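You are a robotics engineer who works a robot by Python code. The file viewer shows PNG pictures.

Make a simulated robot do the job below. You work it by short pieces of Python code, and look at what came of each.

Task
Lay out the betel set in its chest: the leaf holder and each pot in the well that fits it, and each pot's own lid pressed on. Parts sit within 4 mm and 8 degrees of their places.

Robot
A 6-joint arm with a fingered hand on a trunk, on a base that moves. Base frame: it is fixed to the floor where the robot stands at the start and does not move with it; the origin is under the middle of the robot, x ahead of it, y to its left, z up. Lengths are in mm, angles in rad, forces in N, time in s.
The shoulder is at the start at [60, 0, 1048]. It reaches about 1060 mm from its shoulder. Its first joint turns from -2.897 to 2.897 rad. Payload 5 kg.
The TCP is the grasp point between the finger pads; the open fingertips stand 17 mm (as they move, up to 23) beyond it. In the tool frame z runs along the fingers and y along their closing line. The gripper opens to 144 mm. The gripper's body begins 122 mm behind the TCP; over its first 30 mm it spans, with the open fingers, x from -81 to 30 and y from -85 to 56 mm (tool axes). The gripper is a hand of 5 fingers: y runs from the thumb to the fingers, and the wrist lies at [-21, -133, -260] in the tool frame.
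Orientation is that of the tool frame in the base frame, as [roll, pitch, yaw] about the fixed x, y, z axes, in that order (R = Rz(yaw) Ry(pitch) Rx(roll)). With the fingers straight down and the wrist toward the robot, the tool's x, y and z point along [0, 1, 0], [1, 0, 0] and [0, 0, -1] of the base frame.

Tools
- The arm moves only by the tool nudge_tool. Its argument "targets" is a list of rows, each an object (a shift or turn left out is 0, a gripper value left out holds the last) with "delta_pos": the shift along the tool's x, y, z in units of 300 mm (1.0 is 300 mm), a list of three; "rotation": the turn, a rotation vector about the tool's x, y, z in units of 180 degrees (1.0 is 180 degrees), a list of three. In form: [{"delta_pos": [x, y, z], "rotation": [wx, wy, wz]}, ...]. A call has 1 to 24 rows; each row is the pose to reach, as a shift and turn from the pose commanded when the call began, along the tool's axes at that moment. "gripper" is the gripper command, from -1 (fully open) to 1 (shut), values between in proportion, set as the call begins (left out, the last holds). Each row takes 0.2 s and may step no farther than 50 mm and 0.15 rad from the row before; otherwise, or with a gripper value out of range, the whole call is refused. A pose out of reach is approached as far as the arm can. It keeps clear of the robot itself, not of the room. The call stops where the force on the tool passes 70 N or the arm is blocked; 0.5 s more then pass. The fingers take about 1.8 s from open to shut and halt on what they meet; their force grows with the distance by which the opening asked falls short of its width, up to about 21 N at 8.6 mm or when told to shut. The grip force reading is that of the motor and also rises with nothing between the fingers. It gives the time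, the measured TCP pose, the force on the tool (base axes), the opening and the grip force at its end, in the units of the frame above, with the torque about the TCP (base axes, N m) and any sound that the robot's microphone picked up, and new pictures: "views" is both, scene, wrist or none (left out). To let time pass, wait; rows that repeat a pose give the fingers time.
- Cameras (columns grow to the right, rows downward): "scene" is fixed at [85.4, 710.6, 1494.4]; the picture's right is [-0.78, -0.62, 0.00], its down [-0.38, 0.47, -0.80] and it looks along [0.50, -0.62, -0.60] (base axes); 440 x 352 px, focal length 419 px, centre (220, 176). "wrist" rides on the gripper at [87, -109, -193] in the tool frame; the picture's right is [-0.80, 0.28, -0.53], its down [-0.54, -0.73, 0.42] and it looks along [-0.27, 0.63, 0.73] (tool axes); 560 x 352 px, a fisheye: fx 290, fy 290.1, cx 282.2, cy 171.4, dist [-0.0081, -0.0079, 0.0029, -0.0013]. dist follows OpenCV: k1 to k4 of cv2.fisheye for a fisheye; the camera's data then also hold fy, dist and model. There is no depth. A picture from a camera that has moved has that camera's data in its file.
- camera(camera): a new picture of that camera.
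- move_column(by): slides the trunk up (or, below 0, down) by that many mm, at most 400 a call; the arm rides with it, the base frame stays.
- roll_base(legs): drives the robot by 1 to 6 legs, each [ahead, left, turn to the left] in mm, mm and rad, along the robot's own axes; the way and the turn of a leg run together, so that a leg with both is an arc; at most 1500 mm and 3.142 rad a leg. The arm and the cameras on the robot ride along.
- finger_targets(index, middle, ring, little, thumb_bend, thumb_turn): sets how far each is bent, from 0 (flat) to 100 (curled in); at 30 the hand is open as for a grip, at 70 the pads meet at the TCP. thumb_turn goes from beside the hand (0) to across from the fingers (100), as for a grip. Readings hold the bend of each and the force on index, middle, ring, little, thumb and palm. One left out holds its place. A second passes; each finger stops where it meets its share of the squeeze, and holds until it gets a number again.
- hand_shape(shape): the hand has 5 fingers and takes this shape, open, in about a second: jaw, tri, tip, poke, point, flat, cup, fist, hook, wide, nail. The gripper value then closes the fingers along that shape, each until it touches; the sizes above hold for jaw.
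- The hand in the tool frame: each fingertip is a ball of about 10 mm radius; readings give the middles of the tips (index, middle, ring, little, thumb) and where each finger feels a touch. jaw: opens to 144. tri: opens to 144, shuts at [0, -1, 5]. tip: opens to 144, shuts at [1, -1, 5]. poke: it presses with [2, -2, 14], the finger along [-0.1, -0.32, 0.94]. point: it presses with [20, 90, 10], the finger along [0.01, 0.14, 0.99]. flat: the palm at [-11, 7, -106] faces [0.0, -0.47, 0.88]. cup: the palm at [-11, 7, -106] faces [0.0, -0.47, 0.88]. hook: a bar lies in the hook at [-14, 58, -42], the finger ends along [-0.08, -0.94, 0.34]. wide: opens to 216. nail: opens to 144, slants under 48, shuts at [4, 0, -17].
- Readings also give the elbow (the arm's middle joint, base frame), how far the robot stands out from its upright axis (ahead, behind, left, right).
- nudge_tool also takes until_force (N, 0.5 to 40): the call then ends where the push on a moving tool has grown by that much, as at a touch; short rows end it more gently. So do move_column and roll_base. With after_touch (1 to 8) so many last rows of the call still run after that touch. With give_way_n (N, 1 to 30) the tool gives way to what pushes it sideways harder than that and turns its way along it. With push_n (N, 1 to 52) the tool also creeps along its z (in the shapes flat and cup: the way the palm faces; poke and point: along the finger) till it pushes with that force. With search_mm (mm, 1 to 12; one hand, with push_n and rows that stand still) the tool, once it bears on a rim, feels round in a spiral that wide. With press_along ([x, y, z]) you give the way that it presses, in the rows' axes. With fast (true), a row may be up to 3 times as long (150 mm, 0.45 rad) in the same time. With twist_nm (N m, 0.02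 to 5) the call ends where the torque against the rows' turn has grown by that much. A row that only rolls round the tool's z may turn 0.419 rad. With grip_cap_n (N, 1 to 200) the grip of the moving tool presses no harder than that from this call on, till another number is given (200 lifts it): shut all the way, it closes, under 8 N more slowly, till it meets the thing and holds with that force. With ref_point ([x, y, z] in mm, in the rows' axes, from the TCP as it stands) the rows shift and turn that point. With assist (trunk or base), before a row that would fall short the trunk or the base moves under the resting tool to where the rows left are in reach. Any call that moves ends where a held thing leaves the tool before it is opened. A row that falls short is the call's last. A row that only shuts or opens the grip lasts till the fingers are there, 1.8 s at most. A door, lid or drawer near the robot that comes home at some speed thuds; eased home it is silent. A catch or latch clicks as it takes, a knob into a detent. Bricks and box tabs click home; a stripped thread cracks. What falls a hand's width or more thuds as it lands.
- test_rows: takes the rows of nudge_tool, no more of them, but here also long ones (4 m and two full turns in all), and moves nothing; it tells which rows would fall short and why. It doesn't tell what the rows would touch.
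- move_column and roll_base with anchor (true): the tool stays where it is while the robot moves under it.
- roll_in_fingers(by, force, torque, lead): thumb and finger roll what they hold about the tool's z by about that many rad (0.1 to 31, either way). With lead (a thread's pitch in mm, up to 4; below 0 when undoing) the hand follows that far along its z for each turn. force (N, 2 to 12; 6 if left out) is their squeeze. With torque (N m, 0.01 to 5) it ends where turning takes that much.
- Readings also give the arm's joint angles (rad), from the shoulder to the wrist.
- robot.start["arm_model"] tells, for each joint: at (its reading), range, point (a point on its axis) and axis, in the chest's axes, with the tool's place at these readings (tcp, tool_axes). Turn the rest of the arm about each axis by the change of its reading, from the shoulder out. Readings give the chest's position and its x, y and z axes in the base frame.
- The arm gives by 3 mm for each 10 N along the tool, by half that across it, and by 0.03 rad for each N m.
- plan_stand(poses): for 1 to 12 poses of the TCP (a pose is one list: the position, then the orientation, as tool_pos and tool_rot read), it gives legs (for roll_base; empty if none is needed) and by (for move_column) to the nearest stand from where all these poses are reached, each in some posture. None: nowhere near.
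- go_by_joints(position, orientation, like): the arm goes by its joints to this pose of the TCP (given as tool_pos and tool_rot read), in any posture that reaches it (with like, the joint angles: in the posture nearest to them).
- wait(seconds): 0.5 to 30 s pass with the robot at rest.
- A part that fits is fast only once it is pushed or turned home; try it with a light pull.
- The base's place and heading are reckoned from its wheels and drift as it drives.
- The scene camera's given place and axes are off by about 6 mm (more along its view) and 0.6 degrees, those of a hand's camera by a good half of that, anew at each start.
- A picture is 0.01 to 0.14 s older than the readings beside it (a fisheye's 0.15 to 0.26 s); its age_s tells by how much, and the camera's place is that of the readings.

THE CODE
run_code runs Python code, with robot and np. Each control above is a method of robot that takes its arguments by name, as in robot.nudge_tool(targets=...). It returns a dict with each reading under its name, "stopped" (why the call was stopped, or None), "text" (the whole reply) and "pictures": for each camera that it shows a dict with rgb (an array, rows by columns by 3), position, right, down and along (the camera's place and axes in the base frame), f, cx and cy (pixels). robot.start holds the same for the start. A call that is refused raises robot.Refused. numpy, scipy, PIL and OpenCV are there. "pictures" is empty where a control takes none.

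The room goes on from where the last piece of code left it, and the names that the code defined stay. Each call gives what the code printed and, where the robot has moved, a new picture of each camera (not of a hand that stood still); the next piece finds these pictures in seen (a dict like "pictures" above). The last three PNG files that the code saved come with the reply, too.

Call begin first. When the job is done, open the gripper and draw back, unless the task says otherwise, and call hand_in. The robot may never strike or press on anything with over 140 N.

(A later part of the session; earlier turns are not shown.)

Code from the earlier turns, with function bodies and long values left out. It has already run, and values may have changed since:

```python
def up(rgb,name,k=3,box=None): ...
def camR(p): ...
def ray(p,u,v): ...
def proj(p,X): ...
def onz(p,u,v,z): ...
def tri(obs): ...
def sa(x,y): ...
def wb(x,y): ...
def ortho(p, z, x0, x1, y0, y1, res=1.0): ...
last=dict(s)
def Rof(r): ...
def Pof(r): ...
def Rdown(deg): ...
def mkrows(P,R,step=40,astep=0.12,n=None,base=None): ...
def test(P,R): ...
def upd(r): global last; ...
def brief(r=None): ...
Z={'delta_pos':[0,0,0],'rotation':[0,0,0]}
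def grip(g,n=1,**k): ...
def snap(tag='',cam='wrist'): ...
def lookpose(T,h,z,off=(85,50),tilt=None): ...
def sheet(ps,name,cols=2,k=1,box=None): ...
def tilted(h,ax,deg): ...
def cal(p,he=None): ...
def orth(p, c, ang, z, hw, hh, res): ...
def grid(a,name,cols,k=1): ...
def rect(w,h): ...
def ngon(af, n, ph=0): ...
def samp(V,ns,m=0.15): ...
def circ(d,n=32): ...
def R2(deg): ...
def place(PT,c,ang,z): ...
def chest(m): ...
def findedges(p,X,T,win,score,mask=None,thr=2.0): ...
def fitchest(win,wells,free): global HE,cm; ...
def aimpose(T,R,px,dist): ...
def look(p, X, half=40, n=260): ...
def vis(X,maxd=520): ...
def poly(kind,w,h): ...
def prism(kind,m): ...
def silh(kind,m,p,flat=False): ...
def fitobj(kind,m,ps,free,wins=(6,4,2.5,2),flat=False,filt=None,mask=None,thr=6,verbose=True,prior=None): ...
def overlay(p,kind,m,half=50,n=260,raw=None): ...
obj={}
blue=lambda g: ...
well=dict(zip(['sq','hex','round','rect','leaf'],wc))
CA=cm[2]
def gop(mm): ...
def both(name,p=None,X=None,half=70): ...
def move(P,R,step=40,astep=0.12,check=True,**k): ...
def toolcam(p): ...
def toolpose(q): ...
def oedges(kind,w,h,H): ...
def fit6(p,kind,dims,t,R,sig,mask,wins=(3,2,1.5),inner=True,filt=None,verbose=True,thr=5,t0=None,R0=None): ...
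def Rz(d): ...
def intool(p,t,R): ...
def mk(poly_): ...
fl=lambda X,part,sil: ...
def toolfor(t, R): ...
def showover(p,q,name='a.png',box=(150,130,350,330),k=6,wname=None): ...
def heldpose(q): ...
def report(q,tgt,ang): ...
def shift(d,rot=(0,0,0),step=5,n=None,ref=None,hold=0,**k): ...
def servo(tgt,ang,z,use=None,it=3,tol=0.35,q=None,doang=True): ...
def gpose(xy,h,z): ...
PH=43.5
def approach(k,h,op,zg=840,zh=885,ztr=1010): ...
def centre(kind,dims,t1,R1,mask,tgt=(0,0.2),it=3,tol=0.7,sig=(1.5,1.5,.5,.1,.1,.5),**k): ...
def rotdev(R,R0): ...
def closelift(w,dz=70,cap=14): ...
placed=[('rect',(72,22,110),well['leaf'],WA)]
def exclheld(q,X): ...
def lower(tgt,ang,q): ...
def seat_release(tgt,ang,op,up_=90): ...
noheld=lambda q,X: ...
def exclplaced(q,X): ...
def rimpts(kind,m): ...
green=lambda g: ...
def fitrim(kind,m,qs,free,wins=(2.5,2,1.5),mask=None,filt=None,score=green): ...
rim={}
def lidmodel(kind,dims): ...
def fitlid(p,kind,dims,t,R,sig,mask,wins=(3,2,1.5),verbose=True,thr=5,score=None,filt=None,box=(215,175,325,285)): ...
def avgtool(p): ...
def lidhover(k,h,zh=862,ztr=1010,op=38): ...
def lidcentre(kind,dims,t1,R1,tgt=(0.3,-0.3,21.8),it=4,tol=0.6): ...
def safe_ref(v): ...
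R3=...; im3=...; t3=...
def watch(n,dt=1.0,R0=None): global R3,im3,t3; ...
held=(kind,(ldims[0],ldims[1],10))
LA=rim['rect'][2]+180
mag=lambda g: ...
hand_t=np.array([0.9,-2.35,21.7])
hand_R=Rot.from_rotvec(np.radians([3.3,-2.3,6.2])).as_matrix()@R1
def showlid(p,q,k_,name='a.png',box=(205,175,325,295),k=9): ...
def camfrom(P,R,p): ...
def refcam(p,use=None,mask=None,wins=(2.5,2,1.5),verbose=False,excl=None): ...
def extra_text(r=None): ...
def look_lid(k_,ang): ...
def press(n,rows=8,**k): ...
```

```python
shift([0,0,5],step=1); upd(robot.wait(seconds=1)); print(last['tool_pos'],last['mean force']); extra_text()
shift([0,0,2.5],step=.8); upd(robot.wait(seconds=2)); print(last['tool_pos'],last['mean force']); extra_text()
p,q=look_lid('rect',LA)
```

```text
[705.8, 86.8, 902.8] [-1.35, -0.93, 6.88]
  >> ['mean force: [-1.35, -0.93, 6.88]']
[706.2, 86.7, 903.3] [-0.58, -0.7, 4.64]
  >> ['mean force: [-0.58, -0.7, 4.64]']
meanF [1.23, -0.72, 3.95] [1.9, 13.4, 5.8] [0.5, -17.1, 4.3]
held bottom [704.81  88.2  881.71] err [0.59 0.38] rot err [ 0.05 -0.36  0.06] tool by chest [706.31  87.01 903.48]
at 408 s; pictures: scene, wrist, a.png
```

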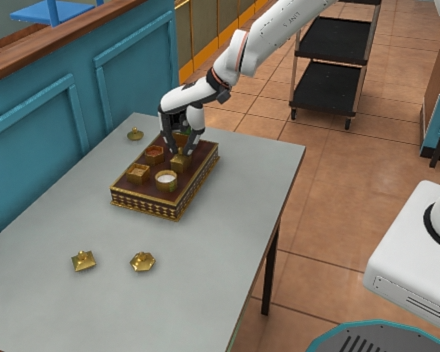

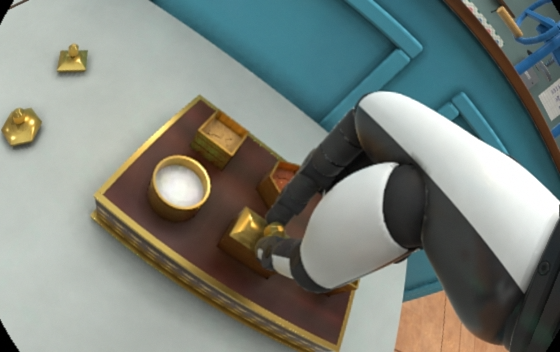

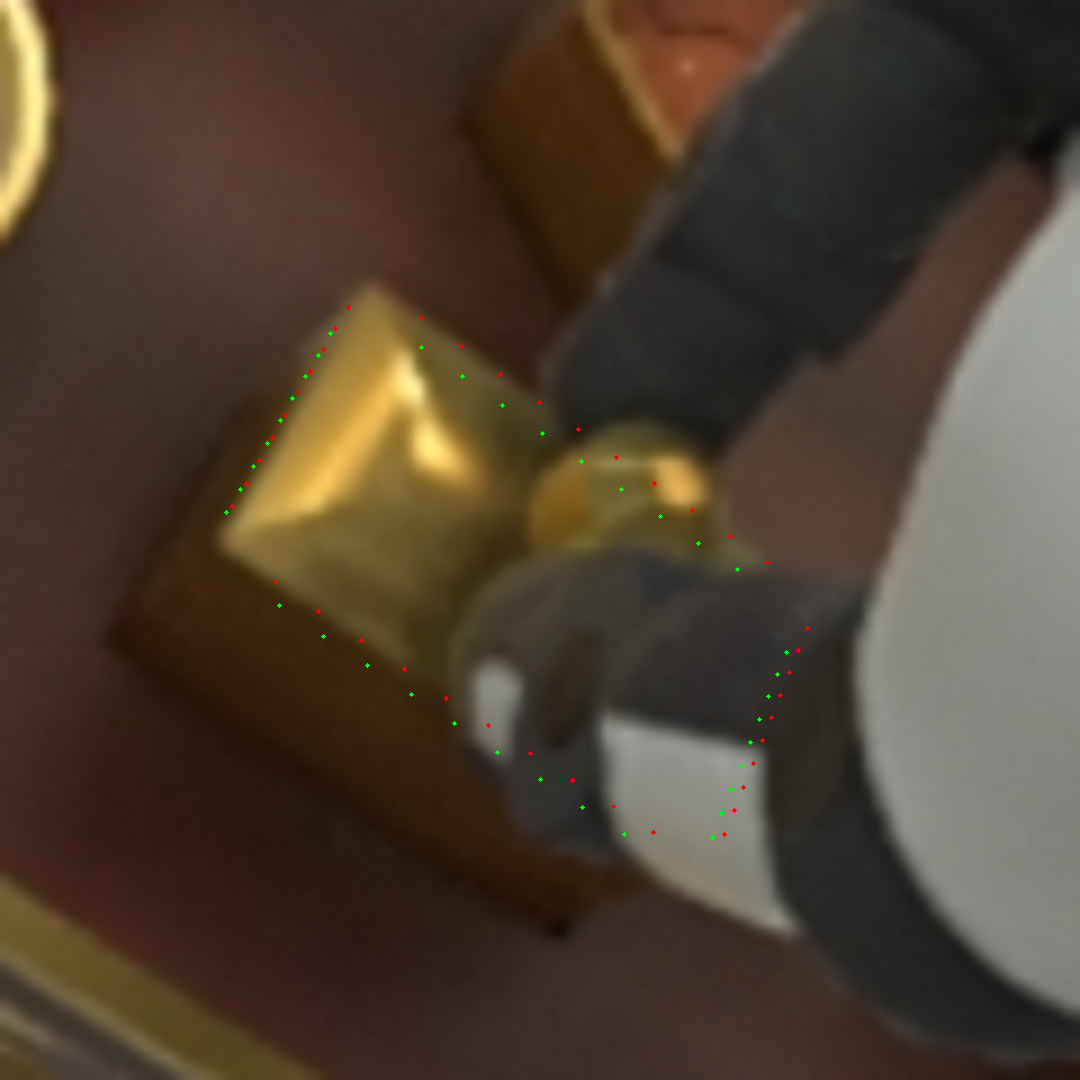

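```python
def pulltest(k_,ang,maxit=10):
    z0=None
    for i in range(maxit):
        F=last['mean force'][2]
        shift([0,0,max(1.5,F*0.6)],step=1); upd(robot.wait(seconds=1.5)); print(last['tool_pos'],last['mean force'])
        if 'heard' in last['text']: extra_text()
        if last['mean force'][2]<-0.3:
            if z0 is not None: break
            z0=last['tool_pos'][2]
    return look_lid(k_,ang)
p,q=pulltest('rect',LA)
```

```text
[704.8, 88.0, 903.5] [1.32, -1.31, 0.5]
[706.4, 86.4, 905.1] [0.31, -0.32, -2.4]
[707.6, 88.9, 906.4] [0.04, -0.29, -2.01]
meanF [-0.44, -0.47, -1.8] [1.9, 13.4, 5.8] [0.9, -16.8, 3.9]
held bottom [704.17  88.76 884.84] err [-0.05  0.94] rot err [-0.03 -0.2   0.15] tool by chest [705.74  87.6  906.6 ]
at 415 s; pictures: scene, wrist, a.png
```

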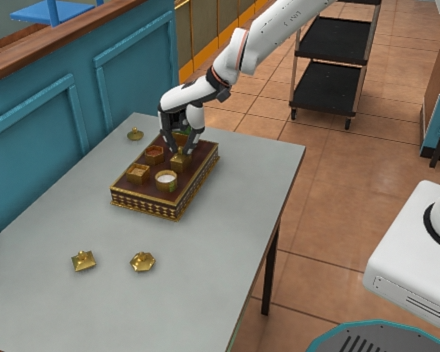

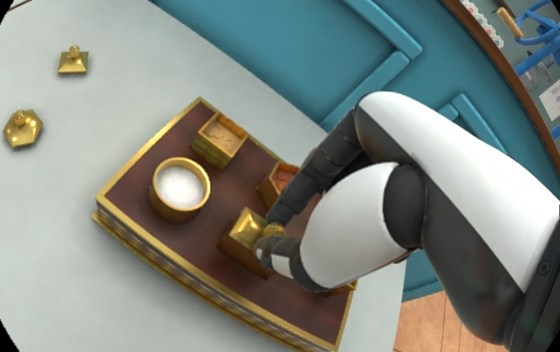

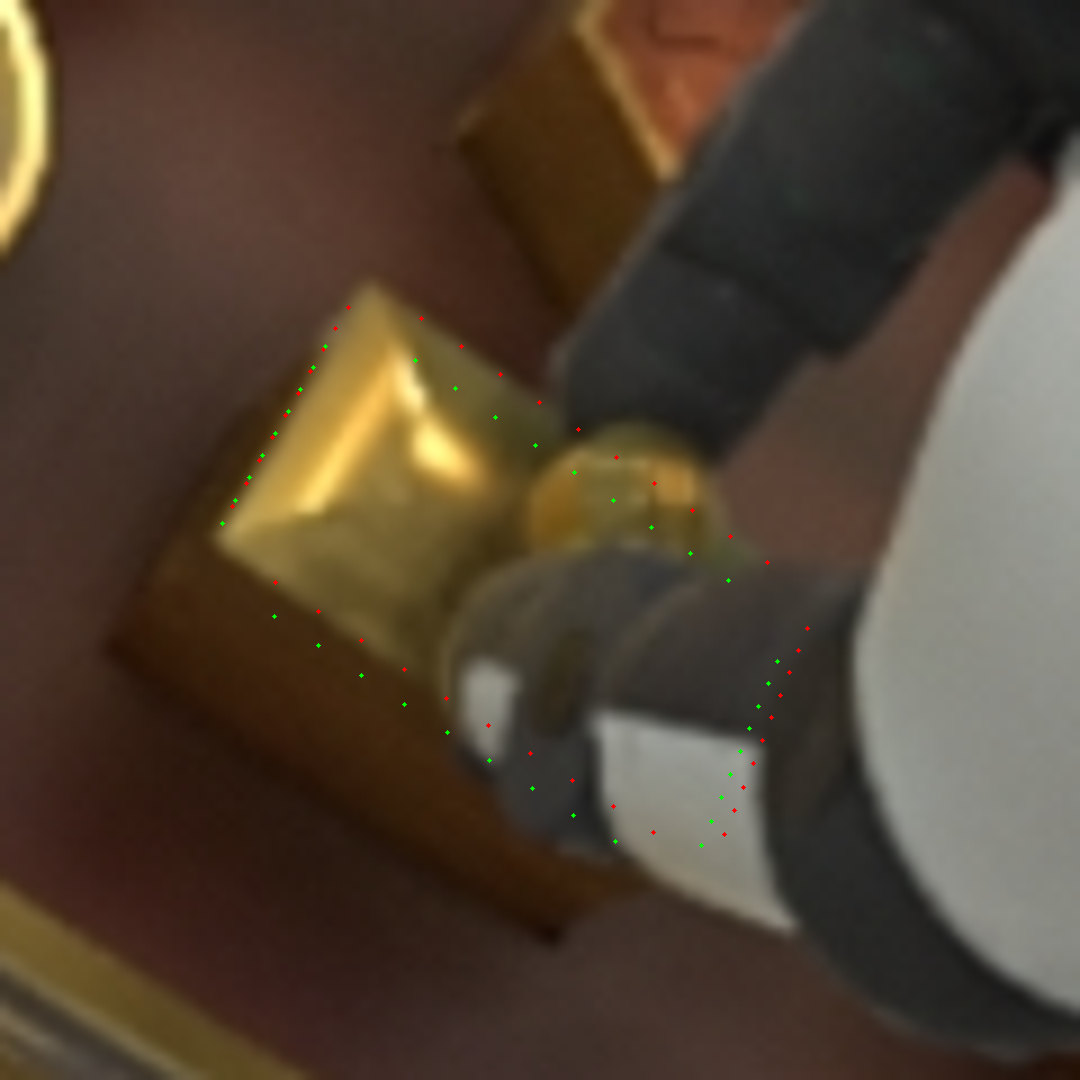

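```python
def setdown_release(up_=70):
    shift([0,0,-7],step=0.8,until_force=4); brief(); extra_text()
    upd(robot.wait(seconds=1)); print(last['mean force'])
    grip(gop(38),3); brief(); extra_text()
    shift([0,0,25],step=5); shift([0,0,up_-25],step=15); return snap('after')
pa=setdown_release()
placed[1]=('rect',(57,33,PH+8),well['rect'],CA)
k='sqlid'; kind,m=obj[k]; ldims=np.array([43.0,43.0])
m[5]=43.0
t1,R1,im1=lidhover(k,m[2]); print(t1)
t1,R1,im2=lidcentre(kind,ldims,t1,R1,tgt=(0.6,-1.0,22.0),tol=.7); grid([im1,im2],'a.png',2); up(pa['rgb'],'b.png',2)
```

```text
STOP stopped in row 9: the force on the tool changed by as much as was asked; the commanded pose now lies on the row's line, as far along as the tool got
pos [705.6, 87.9, 903.0] rot [3.077, -0.038, 1.984] F [1.0, -1.7, 0.2] T [-0.02, -0.03, -0.02] open 9.5 gf 12.4 ff [12.0, 0.0, 0.1, 0.0, 11.8, 0.0] stopped stopped in row 9: the force on the tool changed by as much as was asked; the commanded pose now lies on the row's line, as far along as the tool got
  >> ["stopped in row 9: the force on the tool changed by as much as was asked; the commanded pose now lies on the row's line, as far along as the tool got"]
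[1.09, -1.52, 0.88]
pos [705.4, 88.4, 903.0] rot [3.079, -0.039, 1.982] F [0.3, 0.3, 0.1] T [0.03, 0.02, 0.01] open 37.0 gf 0.1 ff [0.0, 0.0, 0.1, 0.1, 0.1, 0.1] stopped None
  >> ['mean force: [0.14, -0.49, 0.09]']
pos [682.9, 426.8, 862.9] rot [-3.139, -0.001, 1.153] F [0.7, 0.0, 0.5] T [-0.04, 0.02, 0.0] open 37.0 gf 0.1 ff [0.1, 0.0, 0.0, 0.1, 0.0, 0.0] stopped None
[-0.75, 0.913, 0.0, 1.218, -1.065, 1.044, 1.361] [[0.5, 29.6, 5.0], [-11.7, -5.3, -66.8], [-35.8, -11.0, -78.8], [-52.3, -11.4, -88.9], [-1.0, -30.5, 4.1]]
[-1.8   0.45 56.81]
lid d [-1.36  0.56  0.32 -0.01 -0.05  0.19] n 24 rms 0.18
[-1.24 -0.89 56.5 ]
pos [682.0, 426.0, 830.4] rot [-3.139, -0.002, 1.153] F [-1.3, 0.1, -0.2] T [0.01, 0.04, 0.03] open 37.0 gf 0.1 ff [0.0, 0.0, 0.0, 0.0, 0.0, 0.0] stopped None
lid d [-0.63 -0.56  0.78 -0.08 -0.01 -0.32] n 26 rms 0.23
in tool [ 0.02 -1.63 22.41] z by readings 24.363537700009488
pos [683.2, 425.6, 828.2] rot [-3.139, -0.002, 1.153] F [0.6, 0.1, -0.4] T [0.0, 0.0, 0.01] open 37.0 gf 0.1 ff [0.0, 0.0, 0.0, 0.1, 0.1, 0.0] stopped None
lid d [ 0.3   0.5   0.75 -0.06 -0.02  0.13] n 25 rms 0.22
in tool [ 1.09 -0.7  21.86] z by readings 23.2300434363832
at 433 s; pictures: scene, wrist, a.png, b.png
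```

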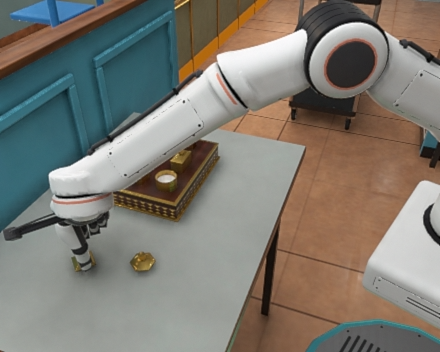

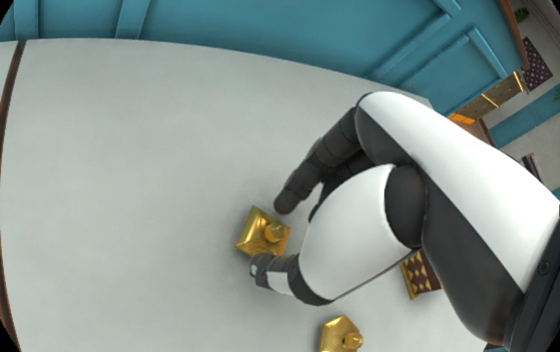

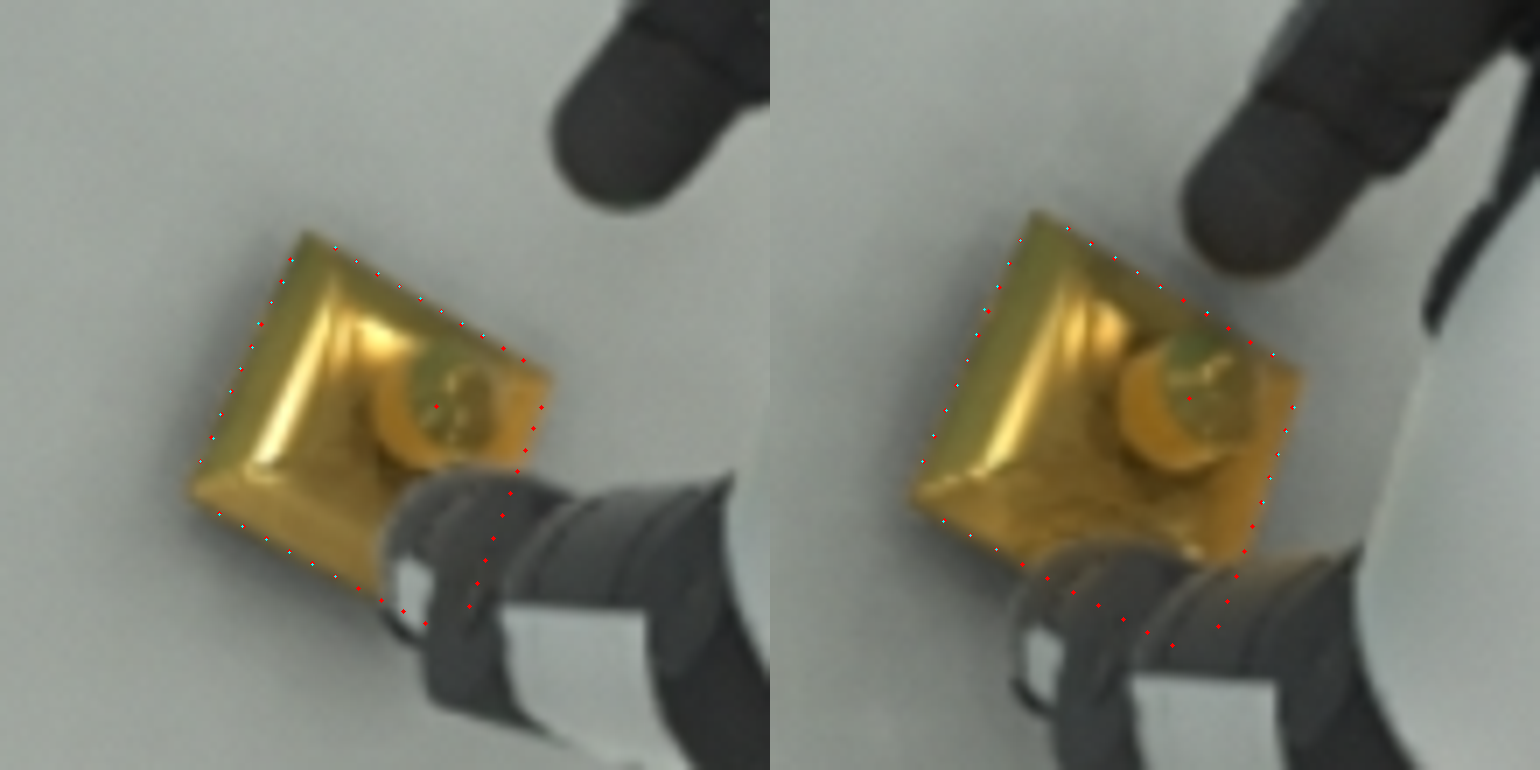

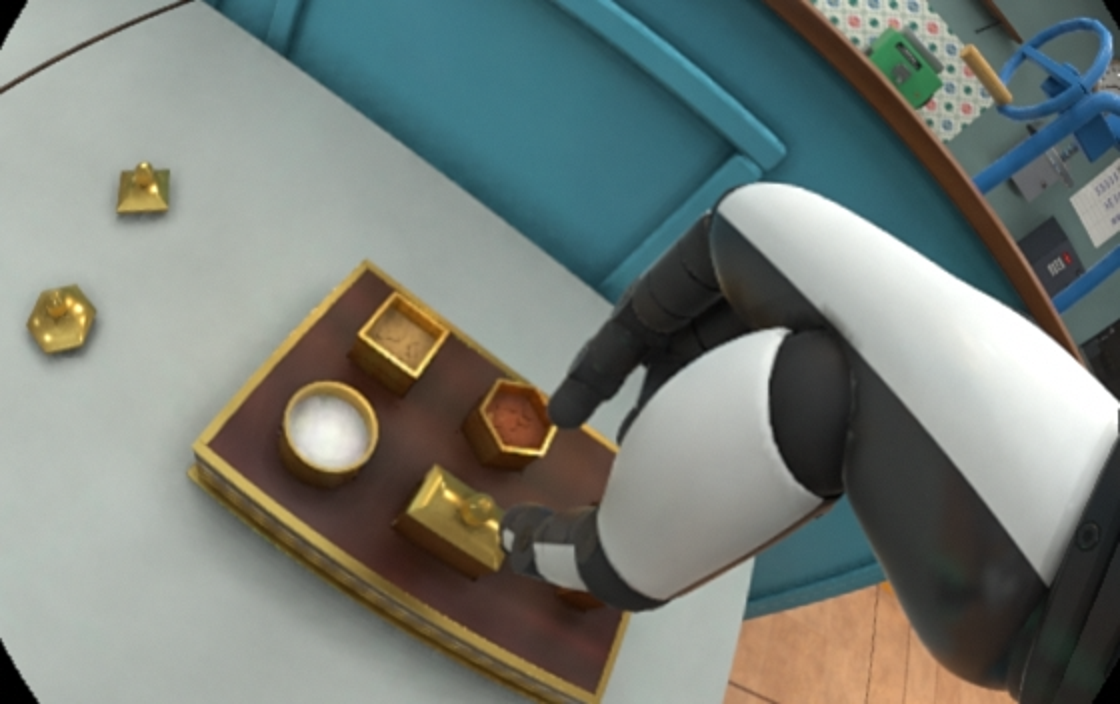

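```python
def pinchlift():
    grip(gop(23),2)
    grip(1,3,grip_cap_n=4); brief()
    grip(1,3,grip_cap_n=12); brief(); print(last['fingertips'],last.get('touch'))
    shift([0,0,9],step=3); brief()
    watch(3,0.5)
pinchlift(); grid([im3],'a.png',1)
```

```text
pos [683.1, 425.6, 827.9] rot [-3.139, -0.001, 1.153] F [-0.4, 0.3, -0.3] T [0.03, 0.03, -0.01] open 9.9 gf 4.0 ff [4.7, 0.0, 0.1, 0.0, 4.6, 0.1] stopped None
pos [683.2, 425.5, 828.4] rot [-3.141, -0.001, 1.153] F [0.0, -0.8, 0.3] T [0.0, -0.01, -0.03] open 6.7 gf 11.7 ff [11.9, 0.1, 0.0, 0.0, 12.0, 0.1] stopped None
[[2.1, 13.7, 5.6], [-12.3, -3.6, -81.3], [-35.7, -6.5, -91.8], [-51.3, -8.1, -98.8], [-0.7, -16.6, 3.3]] [[1.7, 6.0, 5.7], None, None, None, [0.9, -9.6, 4.4]]
pos [681.2, 425.4, 839.2] rot [-3.139, -0.001, 1.153] F [0.2, 0.2, 0.0] T [0.0, -0.03, -0.01] open 6.6 gf 12.1 ff [11.7, 0.0, 0.0, 0.1, 11.7, 0.0] stopped None
438.4 7.2 12.1 [2.2, 12.7, 6.2] [-0.7, -16.6, 3.3] [ 1.96 -2.96 21.99] [ 1.46 -0.05  0.02]
439.4 7.9 12.4 [1.5, 12.9, 5.9] [0.4, -18.0, 3.9] [ 1.56 -3.08 21.98] [ 1.08 -0.56  2.01]
440.5 7.9 12.4 [1.5, 12.9, 5.9] [0.4, -18.0, 3.9] [ 1.58 -3.05 21.98] [ 1.01 -0.44  1.87]
at 441 s; pictures: scene, wrist, a.png
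```

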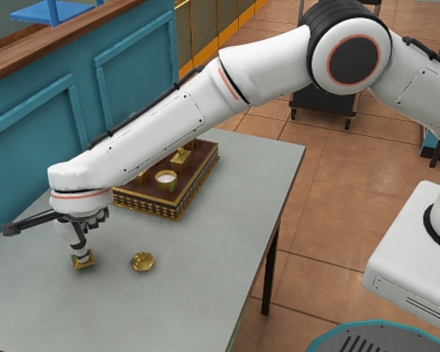

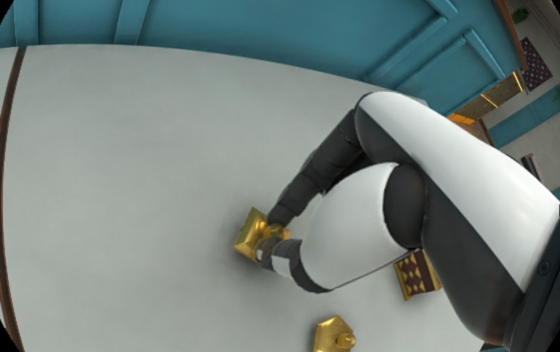

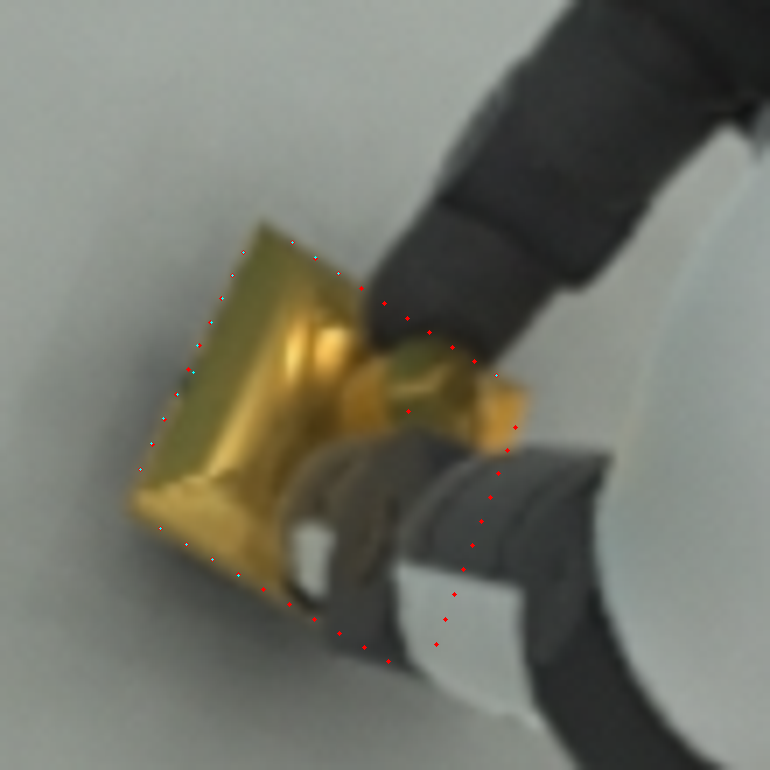

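```python
def carrylid(k_,LA,stage,z=915):
    global hand_t,hand_R,held
    hand_t,hand_R=t3,R3; held=(kind,(ldims[0],ldims[1],10))
    shift([0,0,z+22-Pof(last)[2]],step=15)
    move(*toolfor([*stage,z],Rz(LA)),step=25,astep=.08)
    watch(2,0.5); hand_t,hand_R=t3,R3
    move(*toolfor([*rim[k_][:2],z],Rz(LA)),step=20,astep=.08)
    move(*toolfor([*rim[k_][:2],891],Rz(LA)),step=6,until_force=3)
    p,q=servo(rim[k_],LA,886.5,it=3,tol=.5); showlid(p,q,k_); print(last['fingertips'][0],last['fingertips'][4]); return p,q
openrims=['hex','round']; LA=rim['sq'][2]+90
p,q=carrylid('sq',LA,(690,320))
```

```text
445.9 7.9 12.2 [1.5, 12.9, 5.9] [0.4, -18.0, 3.9] [ 0.44 -3.71 21.94] [ 2.71 -2.    2.37]
446.9 7.9 12.4 [1.5, 12.9, 5.9] [0.4, -18.0, 3.9] [ 0.46 -3.71 21.94] [ 2.84 -1.76  2.4 ]
refcam [-0.78 -0.07 -0.19 -0.27  0.02  0.03] n 50 rms 0.15
held bottom [752.38 189.67 889.63] err [-0.35 -2.61] rot err [-0.22 -0.2   0.13] tool by chest [755.27 189.59 911.7 ]
refcam [-2.81  0.62 -1.05  0.49  0.53  0.07] n 48 rms 0.17
held bottom [752.14 192.51 885.7 ] err [-0.59  0.24] rot err [-0.28 -0.18  0.11] tool by chest [755.04 192.46 907.76]
refcam [-1.37  0.17 -1.1   0.3   0.11  0.02] n 48 rms 0.15
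held bottom [753.22 193.29 886.71] err [0.49 1.02] rot err [-0.25 -0.22  0.14] tool by chest [756.1  193.22 908.78]
refcam [-0.56 -0.04 -0.26 -0.1  -0.15  0.18] n 49 rms 0.16
held bottom [752.49 192.39 886.42] err [-0.25  0.12] rot err [-0.29 -0.21  0.12] tool by chest [755.36 192.34 908.49]
[1.5, 12.9, 5.9] [0.4, -18.0, 3.9]
at 455 s; pictures: scene, wrist, a.png
```

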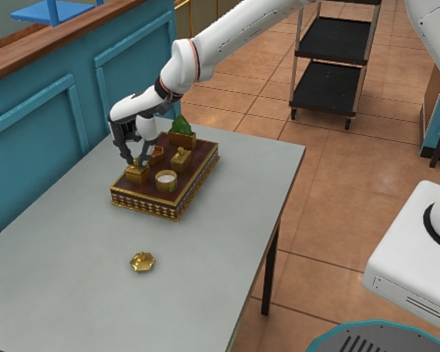

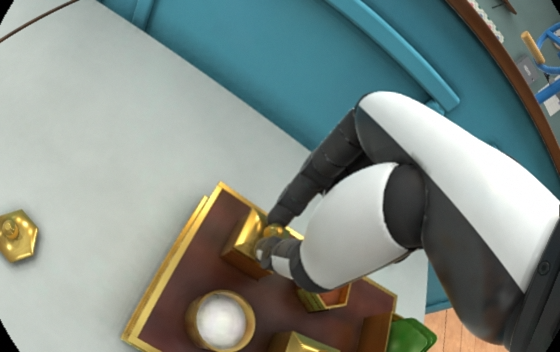

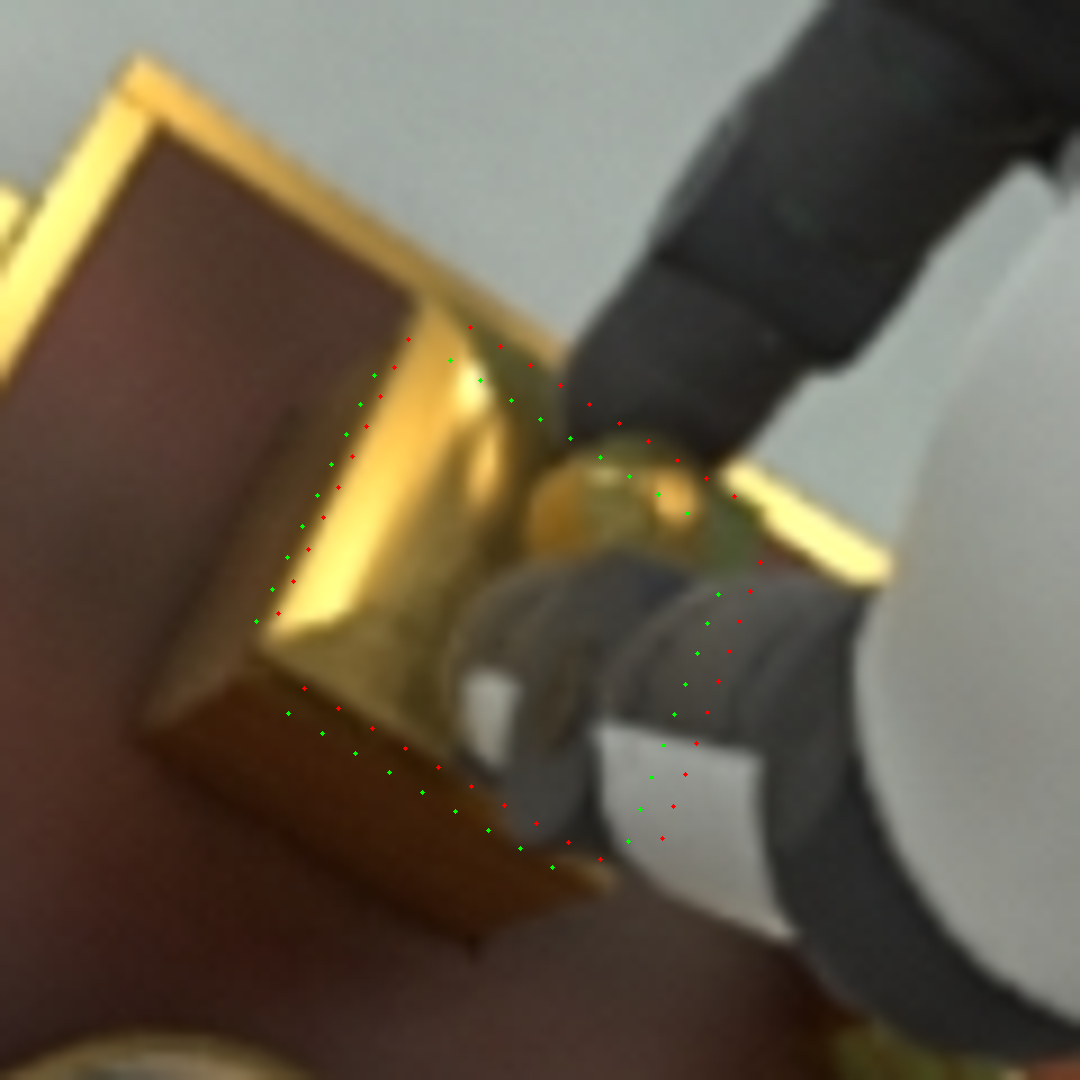

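```python
r=shift([0.1,0,-10],step=0.8,until_force=3); brief()
p,q=look_lid('sq',LA)
```

```text
STOP stopped in row 9: the force on the tool changed by as much as was asked; the commanded pose now lies on the row's line, as far along as the tool got
pos [754.5, 192.3, 904.0] rot [3.095, -0.029, 1.937] F [-0.8, 0.8, 1.5] T [-0.01, 0.04, 0.03] open 8.0 gf 12.4 ff [11.8, 0.0, 0.0, 0.0, 12.5, 0.0] stopped stopped in row 9: the force on the tool changed by as much as was asked; the commanded pose now lies on the row's line, as far along as the tool got
meanF [-0.88, -0.69, 0.57] [1.5, 12.9, 5.9] [0.1, -16.3, 4.9]
held bottom [752.44 192.26 881.92] err [-0.29 -0.01] rot err [-0.26 -0.18  0.13] tool by chest [755.33 192.2  903.99]
at 458 s; pictures: scene, wrist, a.png
```

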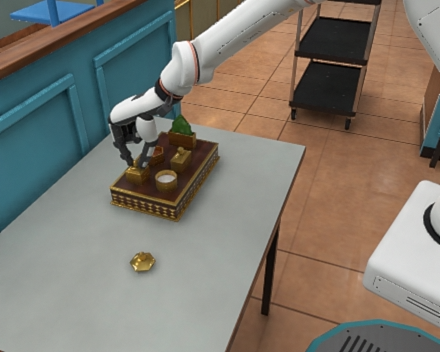

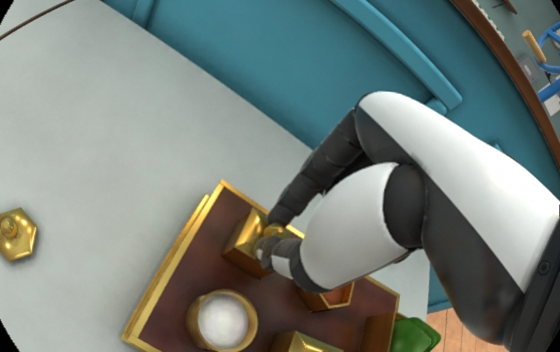

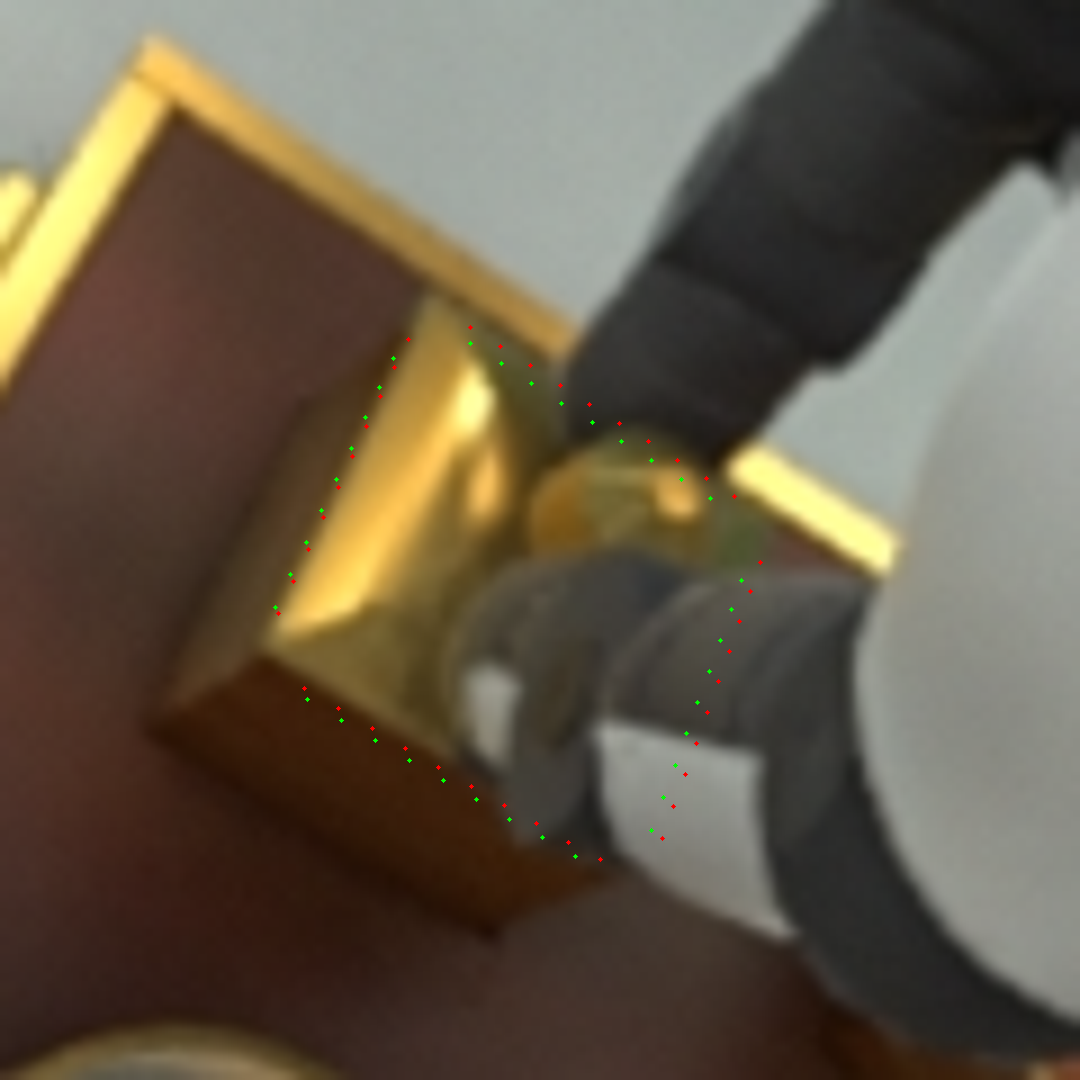

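```python
press(8); press(15,rows=10)
p,q=look_lid('sq',LA); extra_text()
```

```text
pos [755.2, 193.1, 902.5] rot [3.092, -0.031, 1.935] F [-0.1, -0.1, 6.4] T [0.01, 0.06, 0.05] open 8.9 gf 11.8 ff [12.5, 0.0, 0.0, 0.1, 13.3, 0.0] stopped None
  >> ['mean force: [-1.47, -0.32, 6.15]']
pos [755.6, 192.9, 902.1] rot [3.094, -0.037, 1.935] F [-2.5, -1.2, 13.1] T [-0.07, 0.08, 0.01] open 9.0 gf 12.3 ff [12.9, 0.1, 0.1, 0.0, 18.4, 0.0] stopped None
  >> ['mean force: [-2.55, -0.45, 13.61]', 'heard: snap']
meanF [-2.57, -0.61, 13.95] [1.5, 12.9, 5.9] [0.1, -16.3, 4.9]
held bottom [752.91 192.45 880.74] err [0.18 0.18] rot err [ 0.08 -0.04 -0.02] tool by chest [755.86 192.25 902.8 ]
  >> ['mean force: [-2.57, -0.61, 13.95]']
at 462 s; pictures: scene, wrist, a.png
```

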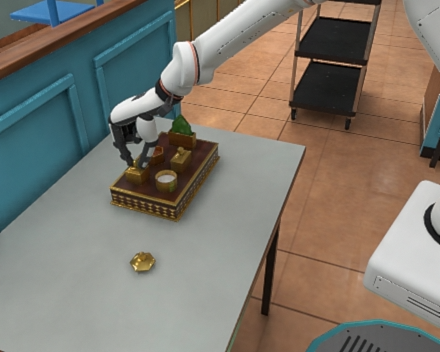

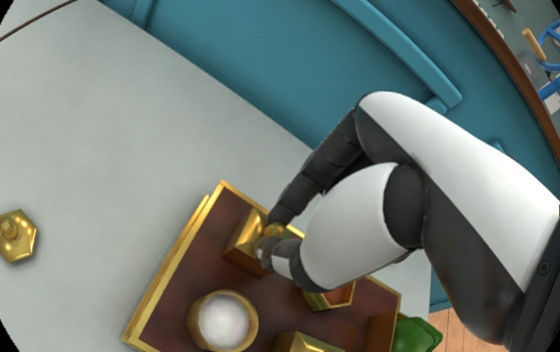

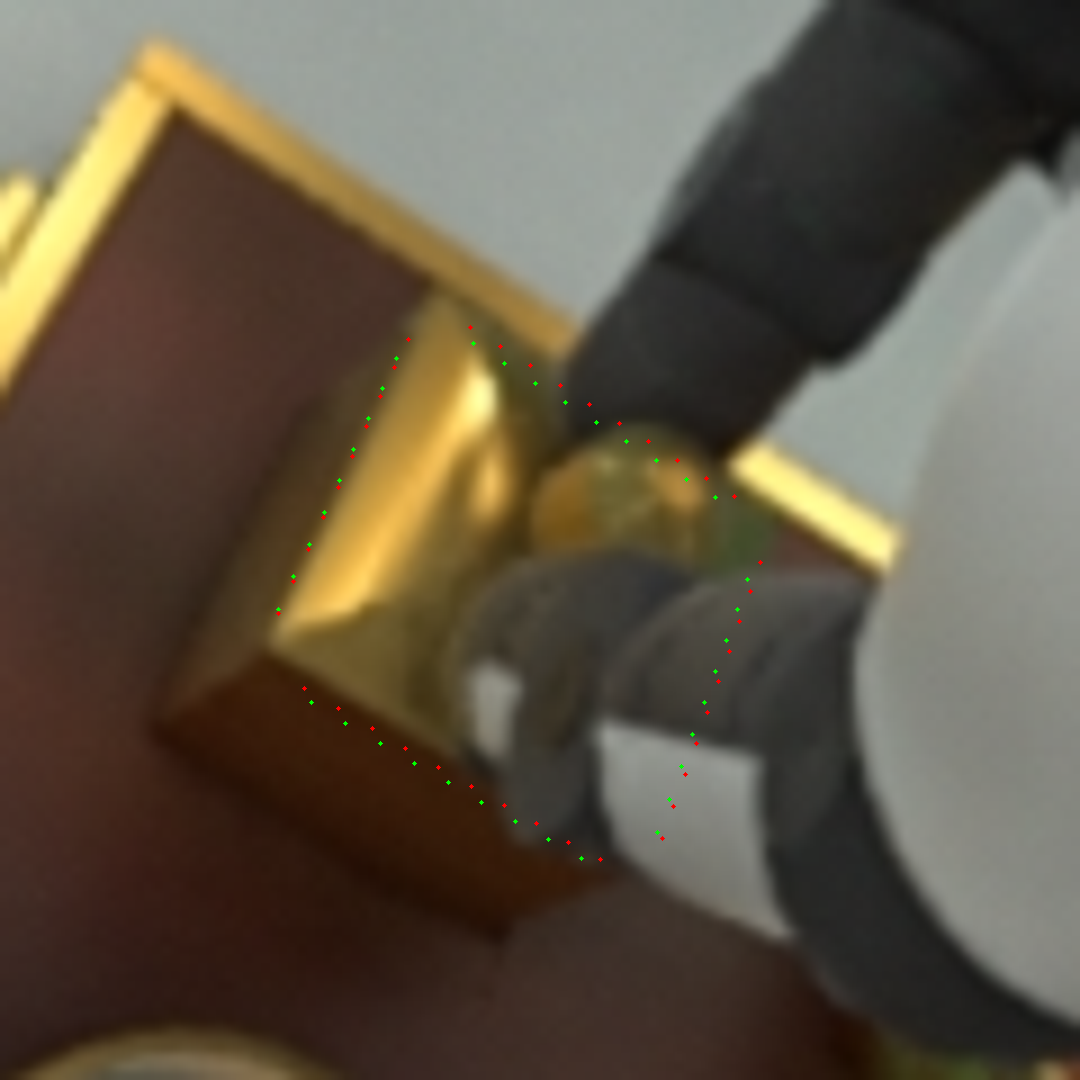

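```python
p,q=pulltest('sq',LA)
ok_=last['mean force'][2]<-1.3; print('held',ok_)
if ok_:
    pa=setdown_release()
    placed[2]=('sq',(43,43,PH+8),well['sq'],CA)
    k='hexlid'; kind,m=obj[k]; ldims=np.array([48.0,48.0]); m[5]=48.0
    t1,R1,im1=lidhover(k,m[2]); print(t1)
    t1,R1,im2=lidcentre(kind,ldims,t1,R1,tgt=(0.6,-1.0,22.0),tol=.7); grid([im1,im2],'a.png',2); up(pa['rgb'],'b.png',2)
```

```text
[754.7, 193.6, 904.4] [0.71, -1.44, 0.57]
[754.9, 193.7, 904.7] [-0.14, -0.52, -1.65]
[755.7, 192.1, 905.4] [0.0, -0.5, -2.09]
meanF [-0.22, -0.36, -2.21] [2.1, 13.5, 6.7] [0.1, -16.3, 4.9]
held bottom [752.51 192.92 883.7 ] err [-0.22  0.65] rot err [0.17 0.06 0.07] tool by chest [755.49 192.68 905.76]
held True
STOP stopped in row 8: the force on the tool changed by as much as was asked; the commanded pose now lies on the row's line, as far along as the tool got
pos [755.2, 193.3, 904.3] rot [3.095, -0.038, 1.935] F [-0.4, -1.1, 0.6] T [0.01, 0.02, 0.02] open 8.4 gf 12.1 ff [12.2, 0.0, 0.0, 0.1, 13.0, 0.0] stopped stopped in row 8: the force on the tool changed by as much as was asked; the commanded pose now lies on the row's line, as far along as the tool got
  >> ["stopped in row 8: the force on the tool changed by as much as was asked; the commanded pose now lies on the row's line, as far along as the tool got"]
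[-0.42, -0.66, 1.11]
pos [755.3, 193.5, 904.1] rot [3.095, -0.038, 1.935] F [0.1, 0.2, -0.1] T [0.04, -0.01, -0.01] open 39.4 gf 0.1 ff [0.0, 0.0, 0.0, 0.0, 0.0, 0.0] stopped None
  >> ['mean force: [0.13, -0.35, 0.35]']
pos [578.6, 351.7, 859.6] rot [-3.138, -0.006, 1.802] F [-0.5, 0.4, -0.1] T [0.0, 0.0, -0.01] open 39.4 gf 0.1 ff [0.1, 0.0, 0.0, 0.1, 0.0, 0.0] stopped None
[-0.644, 0.506, 0.0, 1.955, -1.333, 0.288, 1.52] [[0.0, 29.9, 5.6], [-12.0, -6.3, -67.2], [-35.6, -10.0, -78.2], [-50.7, -11.7, -87.9], [0.2, -30.8, 3.1]]
[-3.11  2.68 54.16]
lid d [-1.07  0.22  0.23 -0.06 -0.1  -0.41] n 21 rms 0.44
[-2.91  1.64 53.93]
pos [584.0, 347.9, 829.7] rot [-3.138, -0.006, 1.802] F [0.5, -0.5, 0.3] T [0.0, -0.02, 0.0] open 39.4 gf 0.0 ff [0.0, 0.1, 0.0, 0.1, 0.1, 0.0] stopped None
lid d [-0.69  1.8   0.67 -0.1  -0.12  0.19] n 29 rms 0.44
in tool [ 2.39 -1.64 22.18] z by readings 23.665958402401657
pos [582.9, 348.7, 829.5] rot [-3.138, -0.006, 1.802] F [1.0, -0.2, 0.3] T [0.0, -0.04, -0.03] open 39.4 gf 0.0 ff [0.0, 0.0, 0.1, 0.0, 0.0, 0.0] stopped None
lid d [-0.17 -0.1   0.75 -0.1  -0.09 -0.05] n 25 rms 0.38
in tool [ 0.48 -1.15 21.82] z by readings 23.13874689090744
at 488 s; pictures: scene, wrist, a.png, b.png
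```

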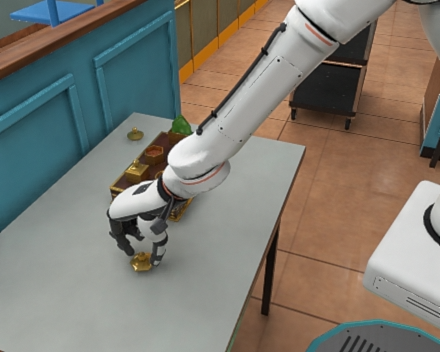

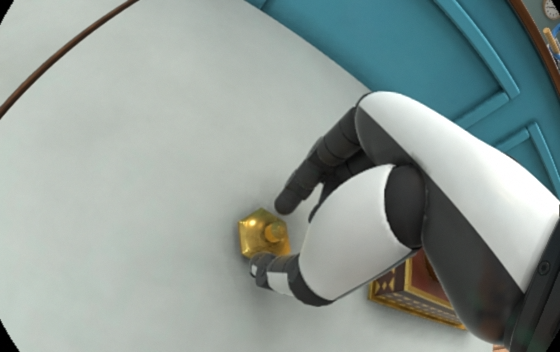

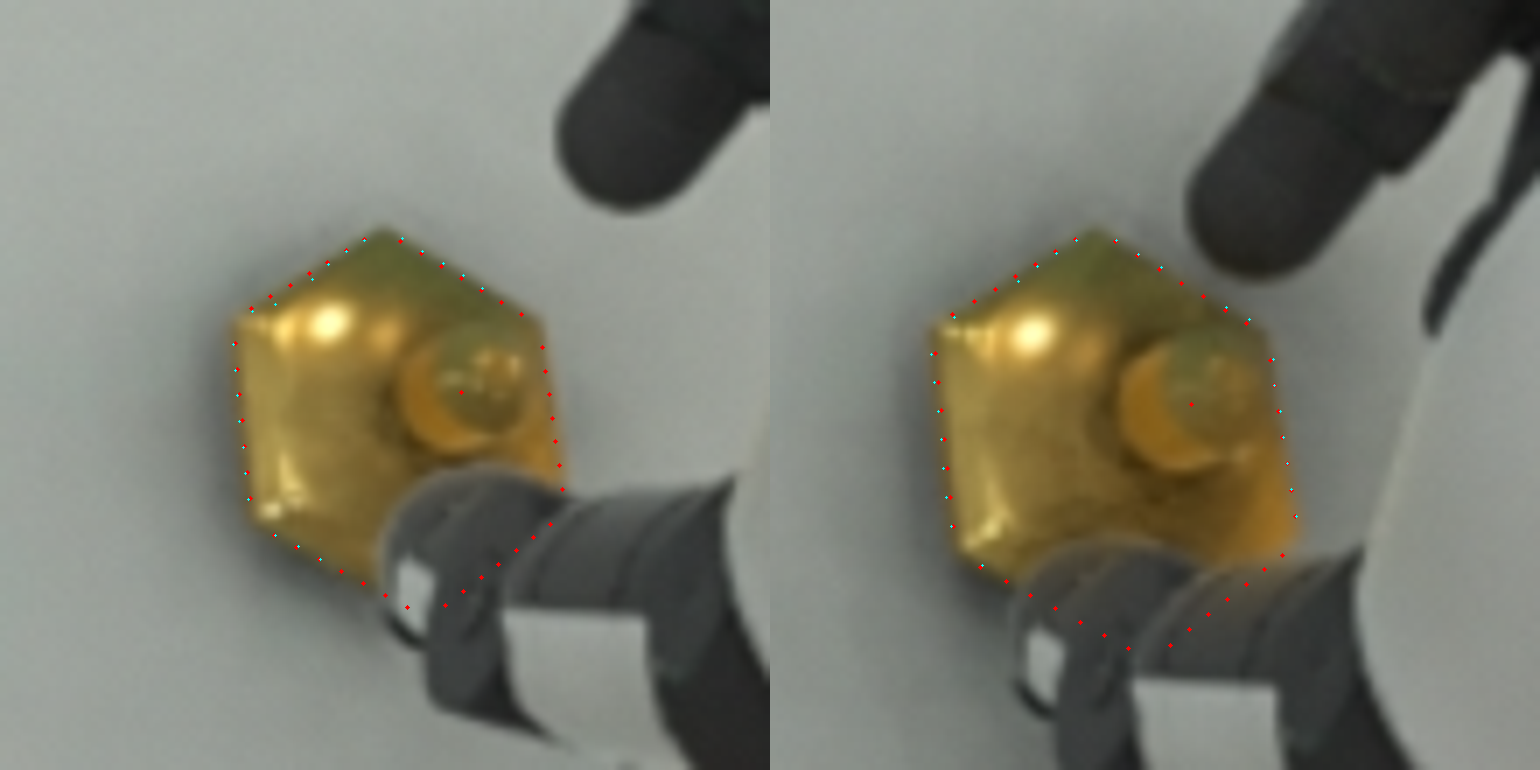

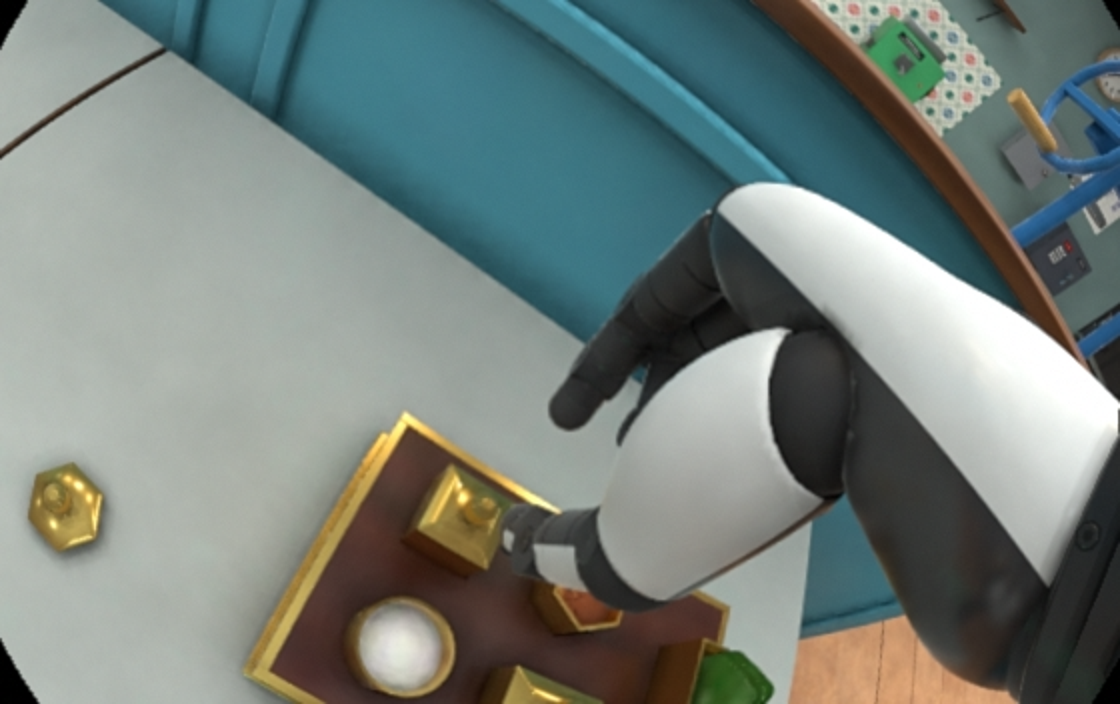

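```python
pinchlift(); imA=im3
assert last['finger forces'][0]>6
openrims=['round']; LA=rim['hex'][2]+60
p,q=carrylid('hex',LA,(690,330),z=935)
grid([imA,im3],'b.png',2)
```

```text
pos [582.9, 348.6, 829.7] rot [-3.138, -0.006, 1.802] F [0.5, -0.2, -0.1] T [0.03, -0.03, -0.01] open 11.5 gf 4.0 ff [3.7, 0.1, 0.0, 0.1, 3.7, 0.0] stopped None
pos [583.0, 348.7, 829.8] rot [-3.138, -0.006, 1.802] F [-0.3, -0.9, 0.0] T [-0.01, -0.03, 0.0] open 10.9 gf 12.0 ff [11.0, 0.0, 0.0, 0.0, 10.9, 0.0] stopped None
[[1.1, 15.1, 5.5], [-11.7, -1.9, -82.1], [-36.1, -6.6, -92.5], [-52.8, -7.7, -100.1], [0.4, -15.8, 4.1]] [[2.1, 8.7, 6.7], None, None, None, [-0.4, -8.9, 5.2]]
pos [582.8, 348.8, 839.1] rot [-3.138, -0.006, 1.802] F [-1.0, -0.5, 0.0] T [0.02, -0.03, 0.0] open 10.8 gf 12.4 ff [10.7, 0.0, 0.0, 0.0, 10.8, 0.0] stopped None
492.8 10.8 10.7 [1.1, 15.1, 5.5] [0.4, -15.8, 4.1] [ 0.19 -1.95 21.98] [ 2.05 -2.55 -1.66]
493.8 10.8 10.7 [1.1, 15.1, 5.5] [0.4, -15.8, 4.1] [ 0.19 -1.92 21.99] [ 1.69 -2.32 -1.85]
494.9 10.8 10.8 [1.1, 15.1, 5.5] [0.4, -15.8, 4.1] [ 0.2  -1.97 21.99] [ 1.84 -2.46 -1.87]
500.0 10.7 10.7 [0.5, 14.0, 5.5] [1.4, -16.5, 3.9] [ 0.55 -2.09 21.94] [ 2.53 -1.87 -0.93]
501.0 10.7 10.7 [0.5, 14.0, 5.5] [1.4, -16.5, 3.9] [ 0.55 -2.14 21.94] [ 2.61 -1.76 -0.89]
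refcam [-0.08 -0.33 -1.33  0.52 -0.25  0.42] n 60 rms 0.18
held bottom [781.58 110.33 890.54] err [ 1.98 -0.45] rot err [0.08 0.1  0.33] tool by chest [782.6  108.57 912.49]
refcam [-0.16  0.   -0.73  0.82 -0.34  0.68] n 61 rms 0.15
held bottom [780.07 110.38 887.07] err [ 0.47 -0.4 ] rot err [-0.03  0.13  0.37] tool by chest [781.1  108.66 909.03]
refcam [-0.45  0.38 -0.68  0.91 -0.26  1.31] n 61 rms 0.17
held bottom [779.74 111.24 886.9 ] err [0.14 0.46] rot err [-0.03  0.12  0.38] tool by chest [780.78 109.52 908.85]
[0.5, 14.0, 5.5] [0.7, -15.7, 4.3]
at 509 s; pictures: scene, wrist, a.png, b.png
```

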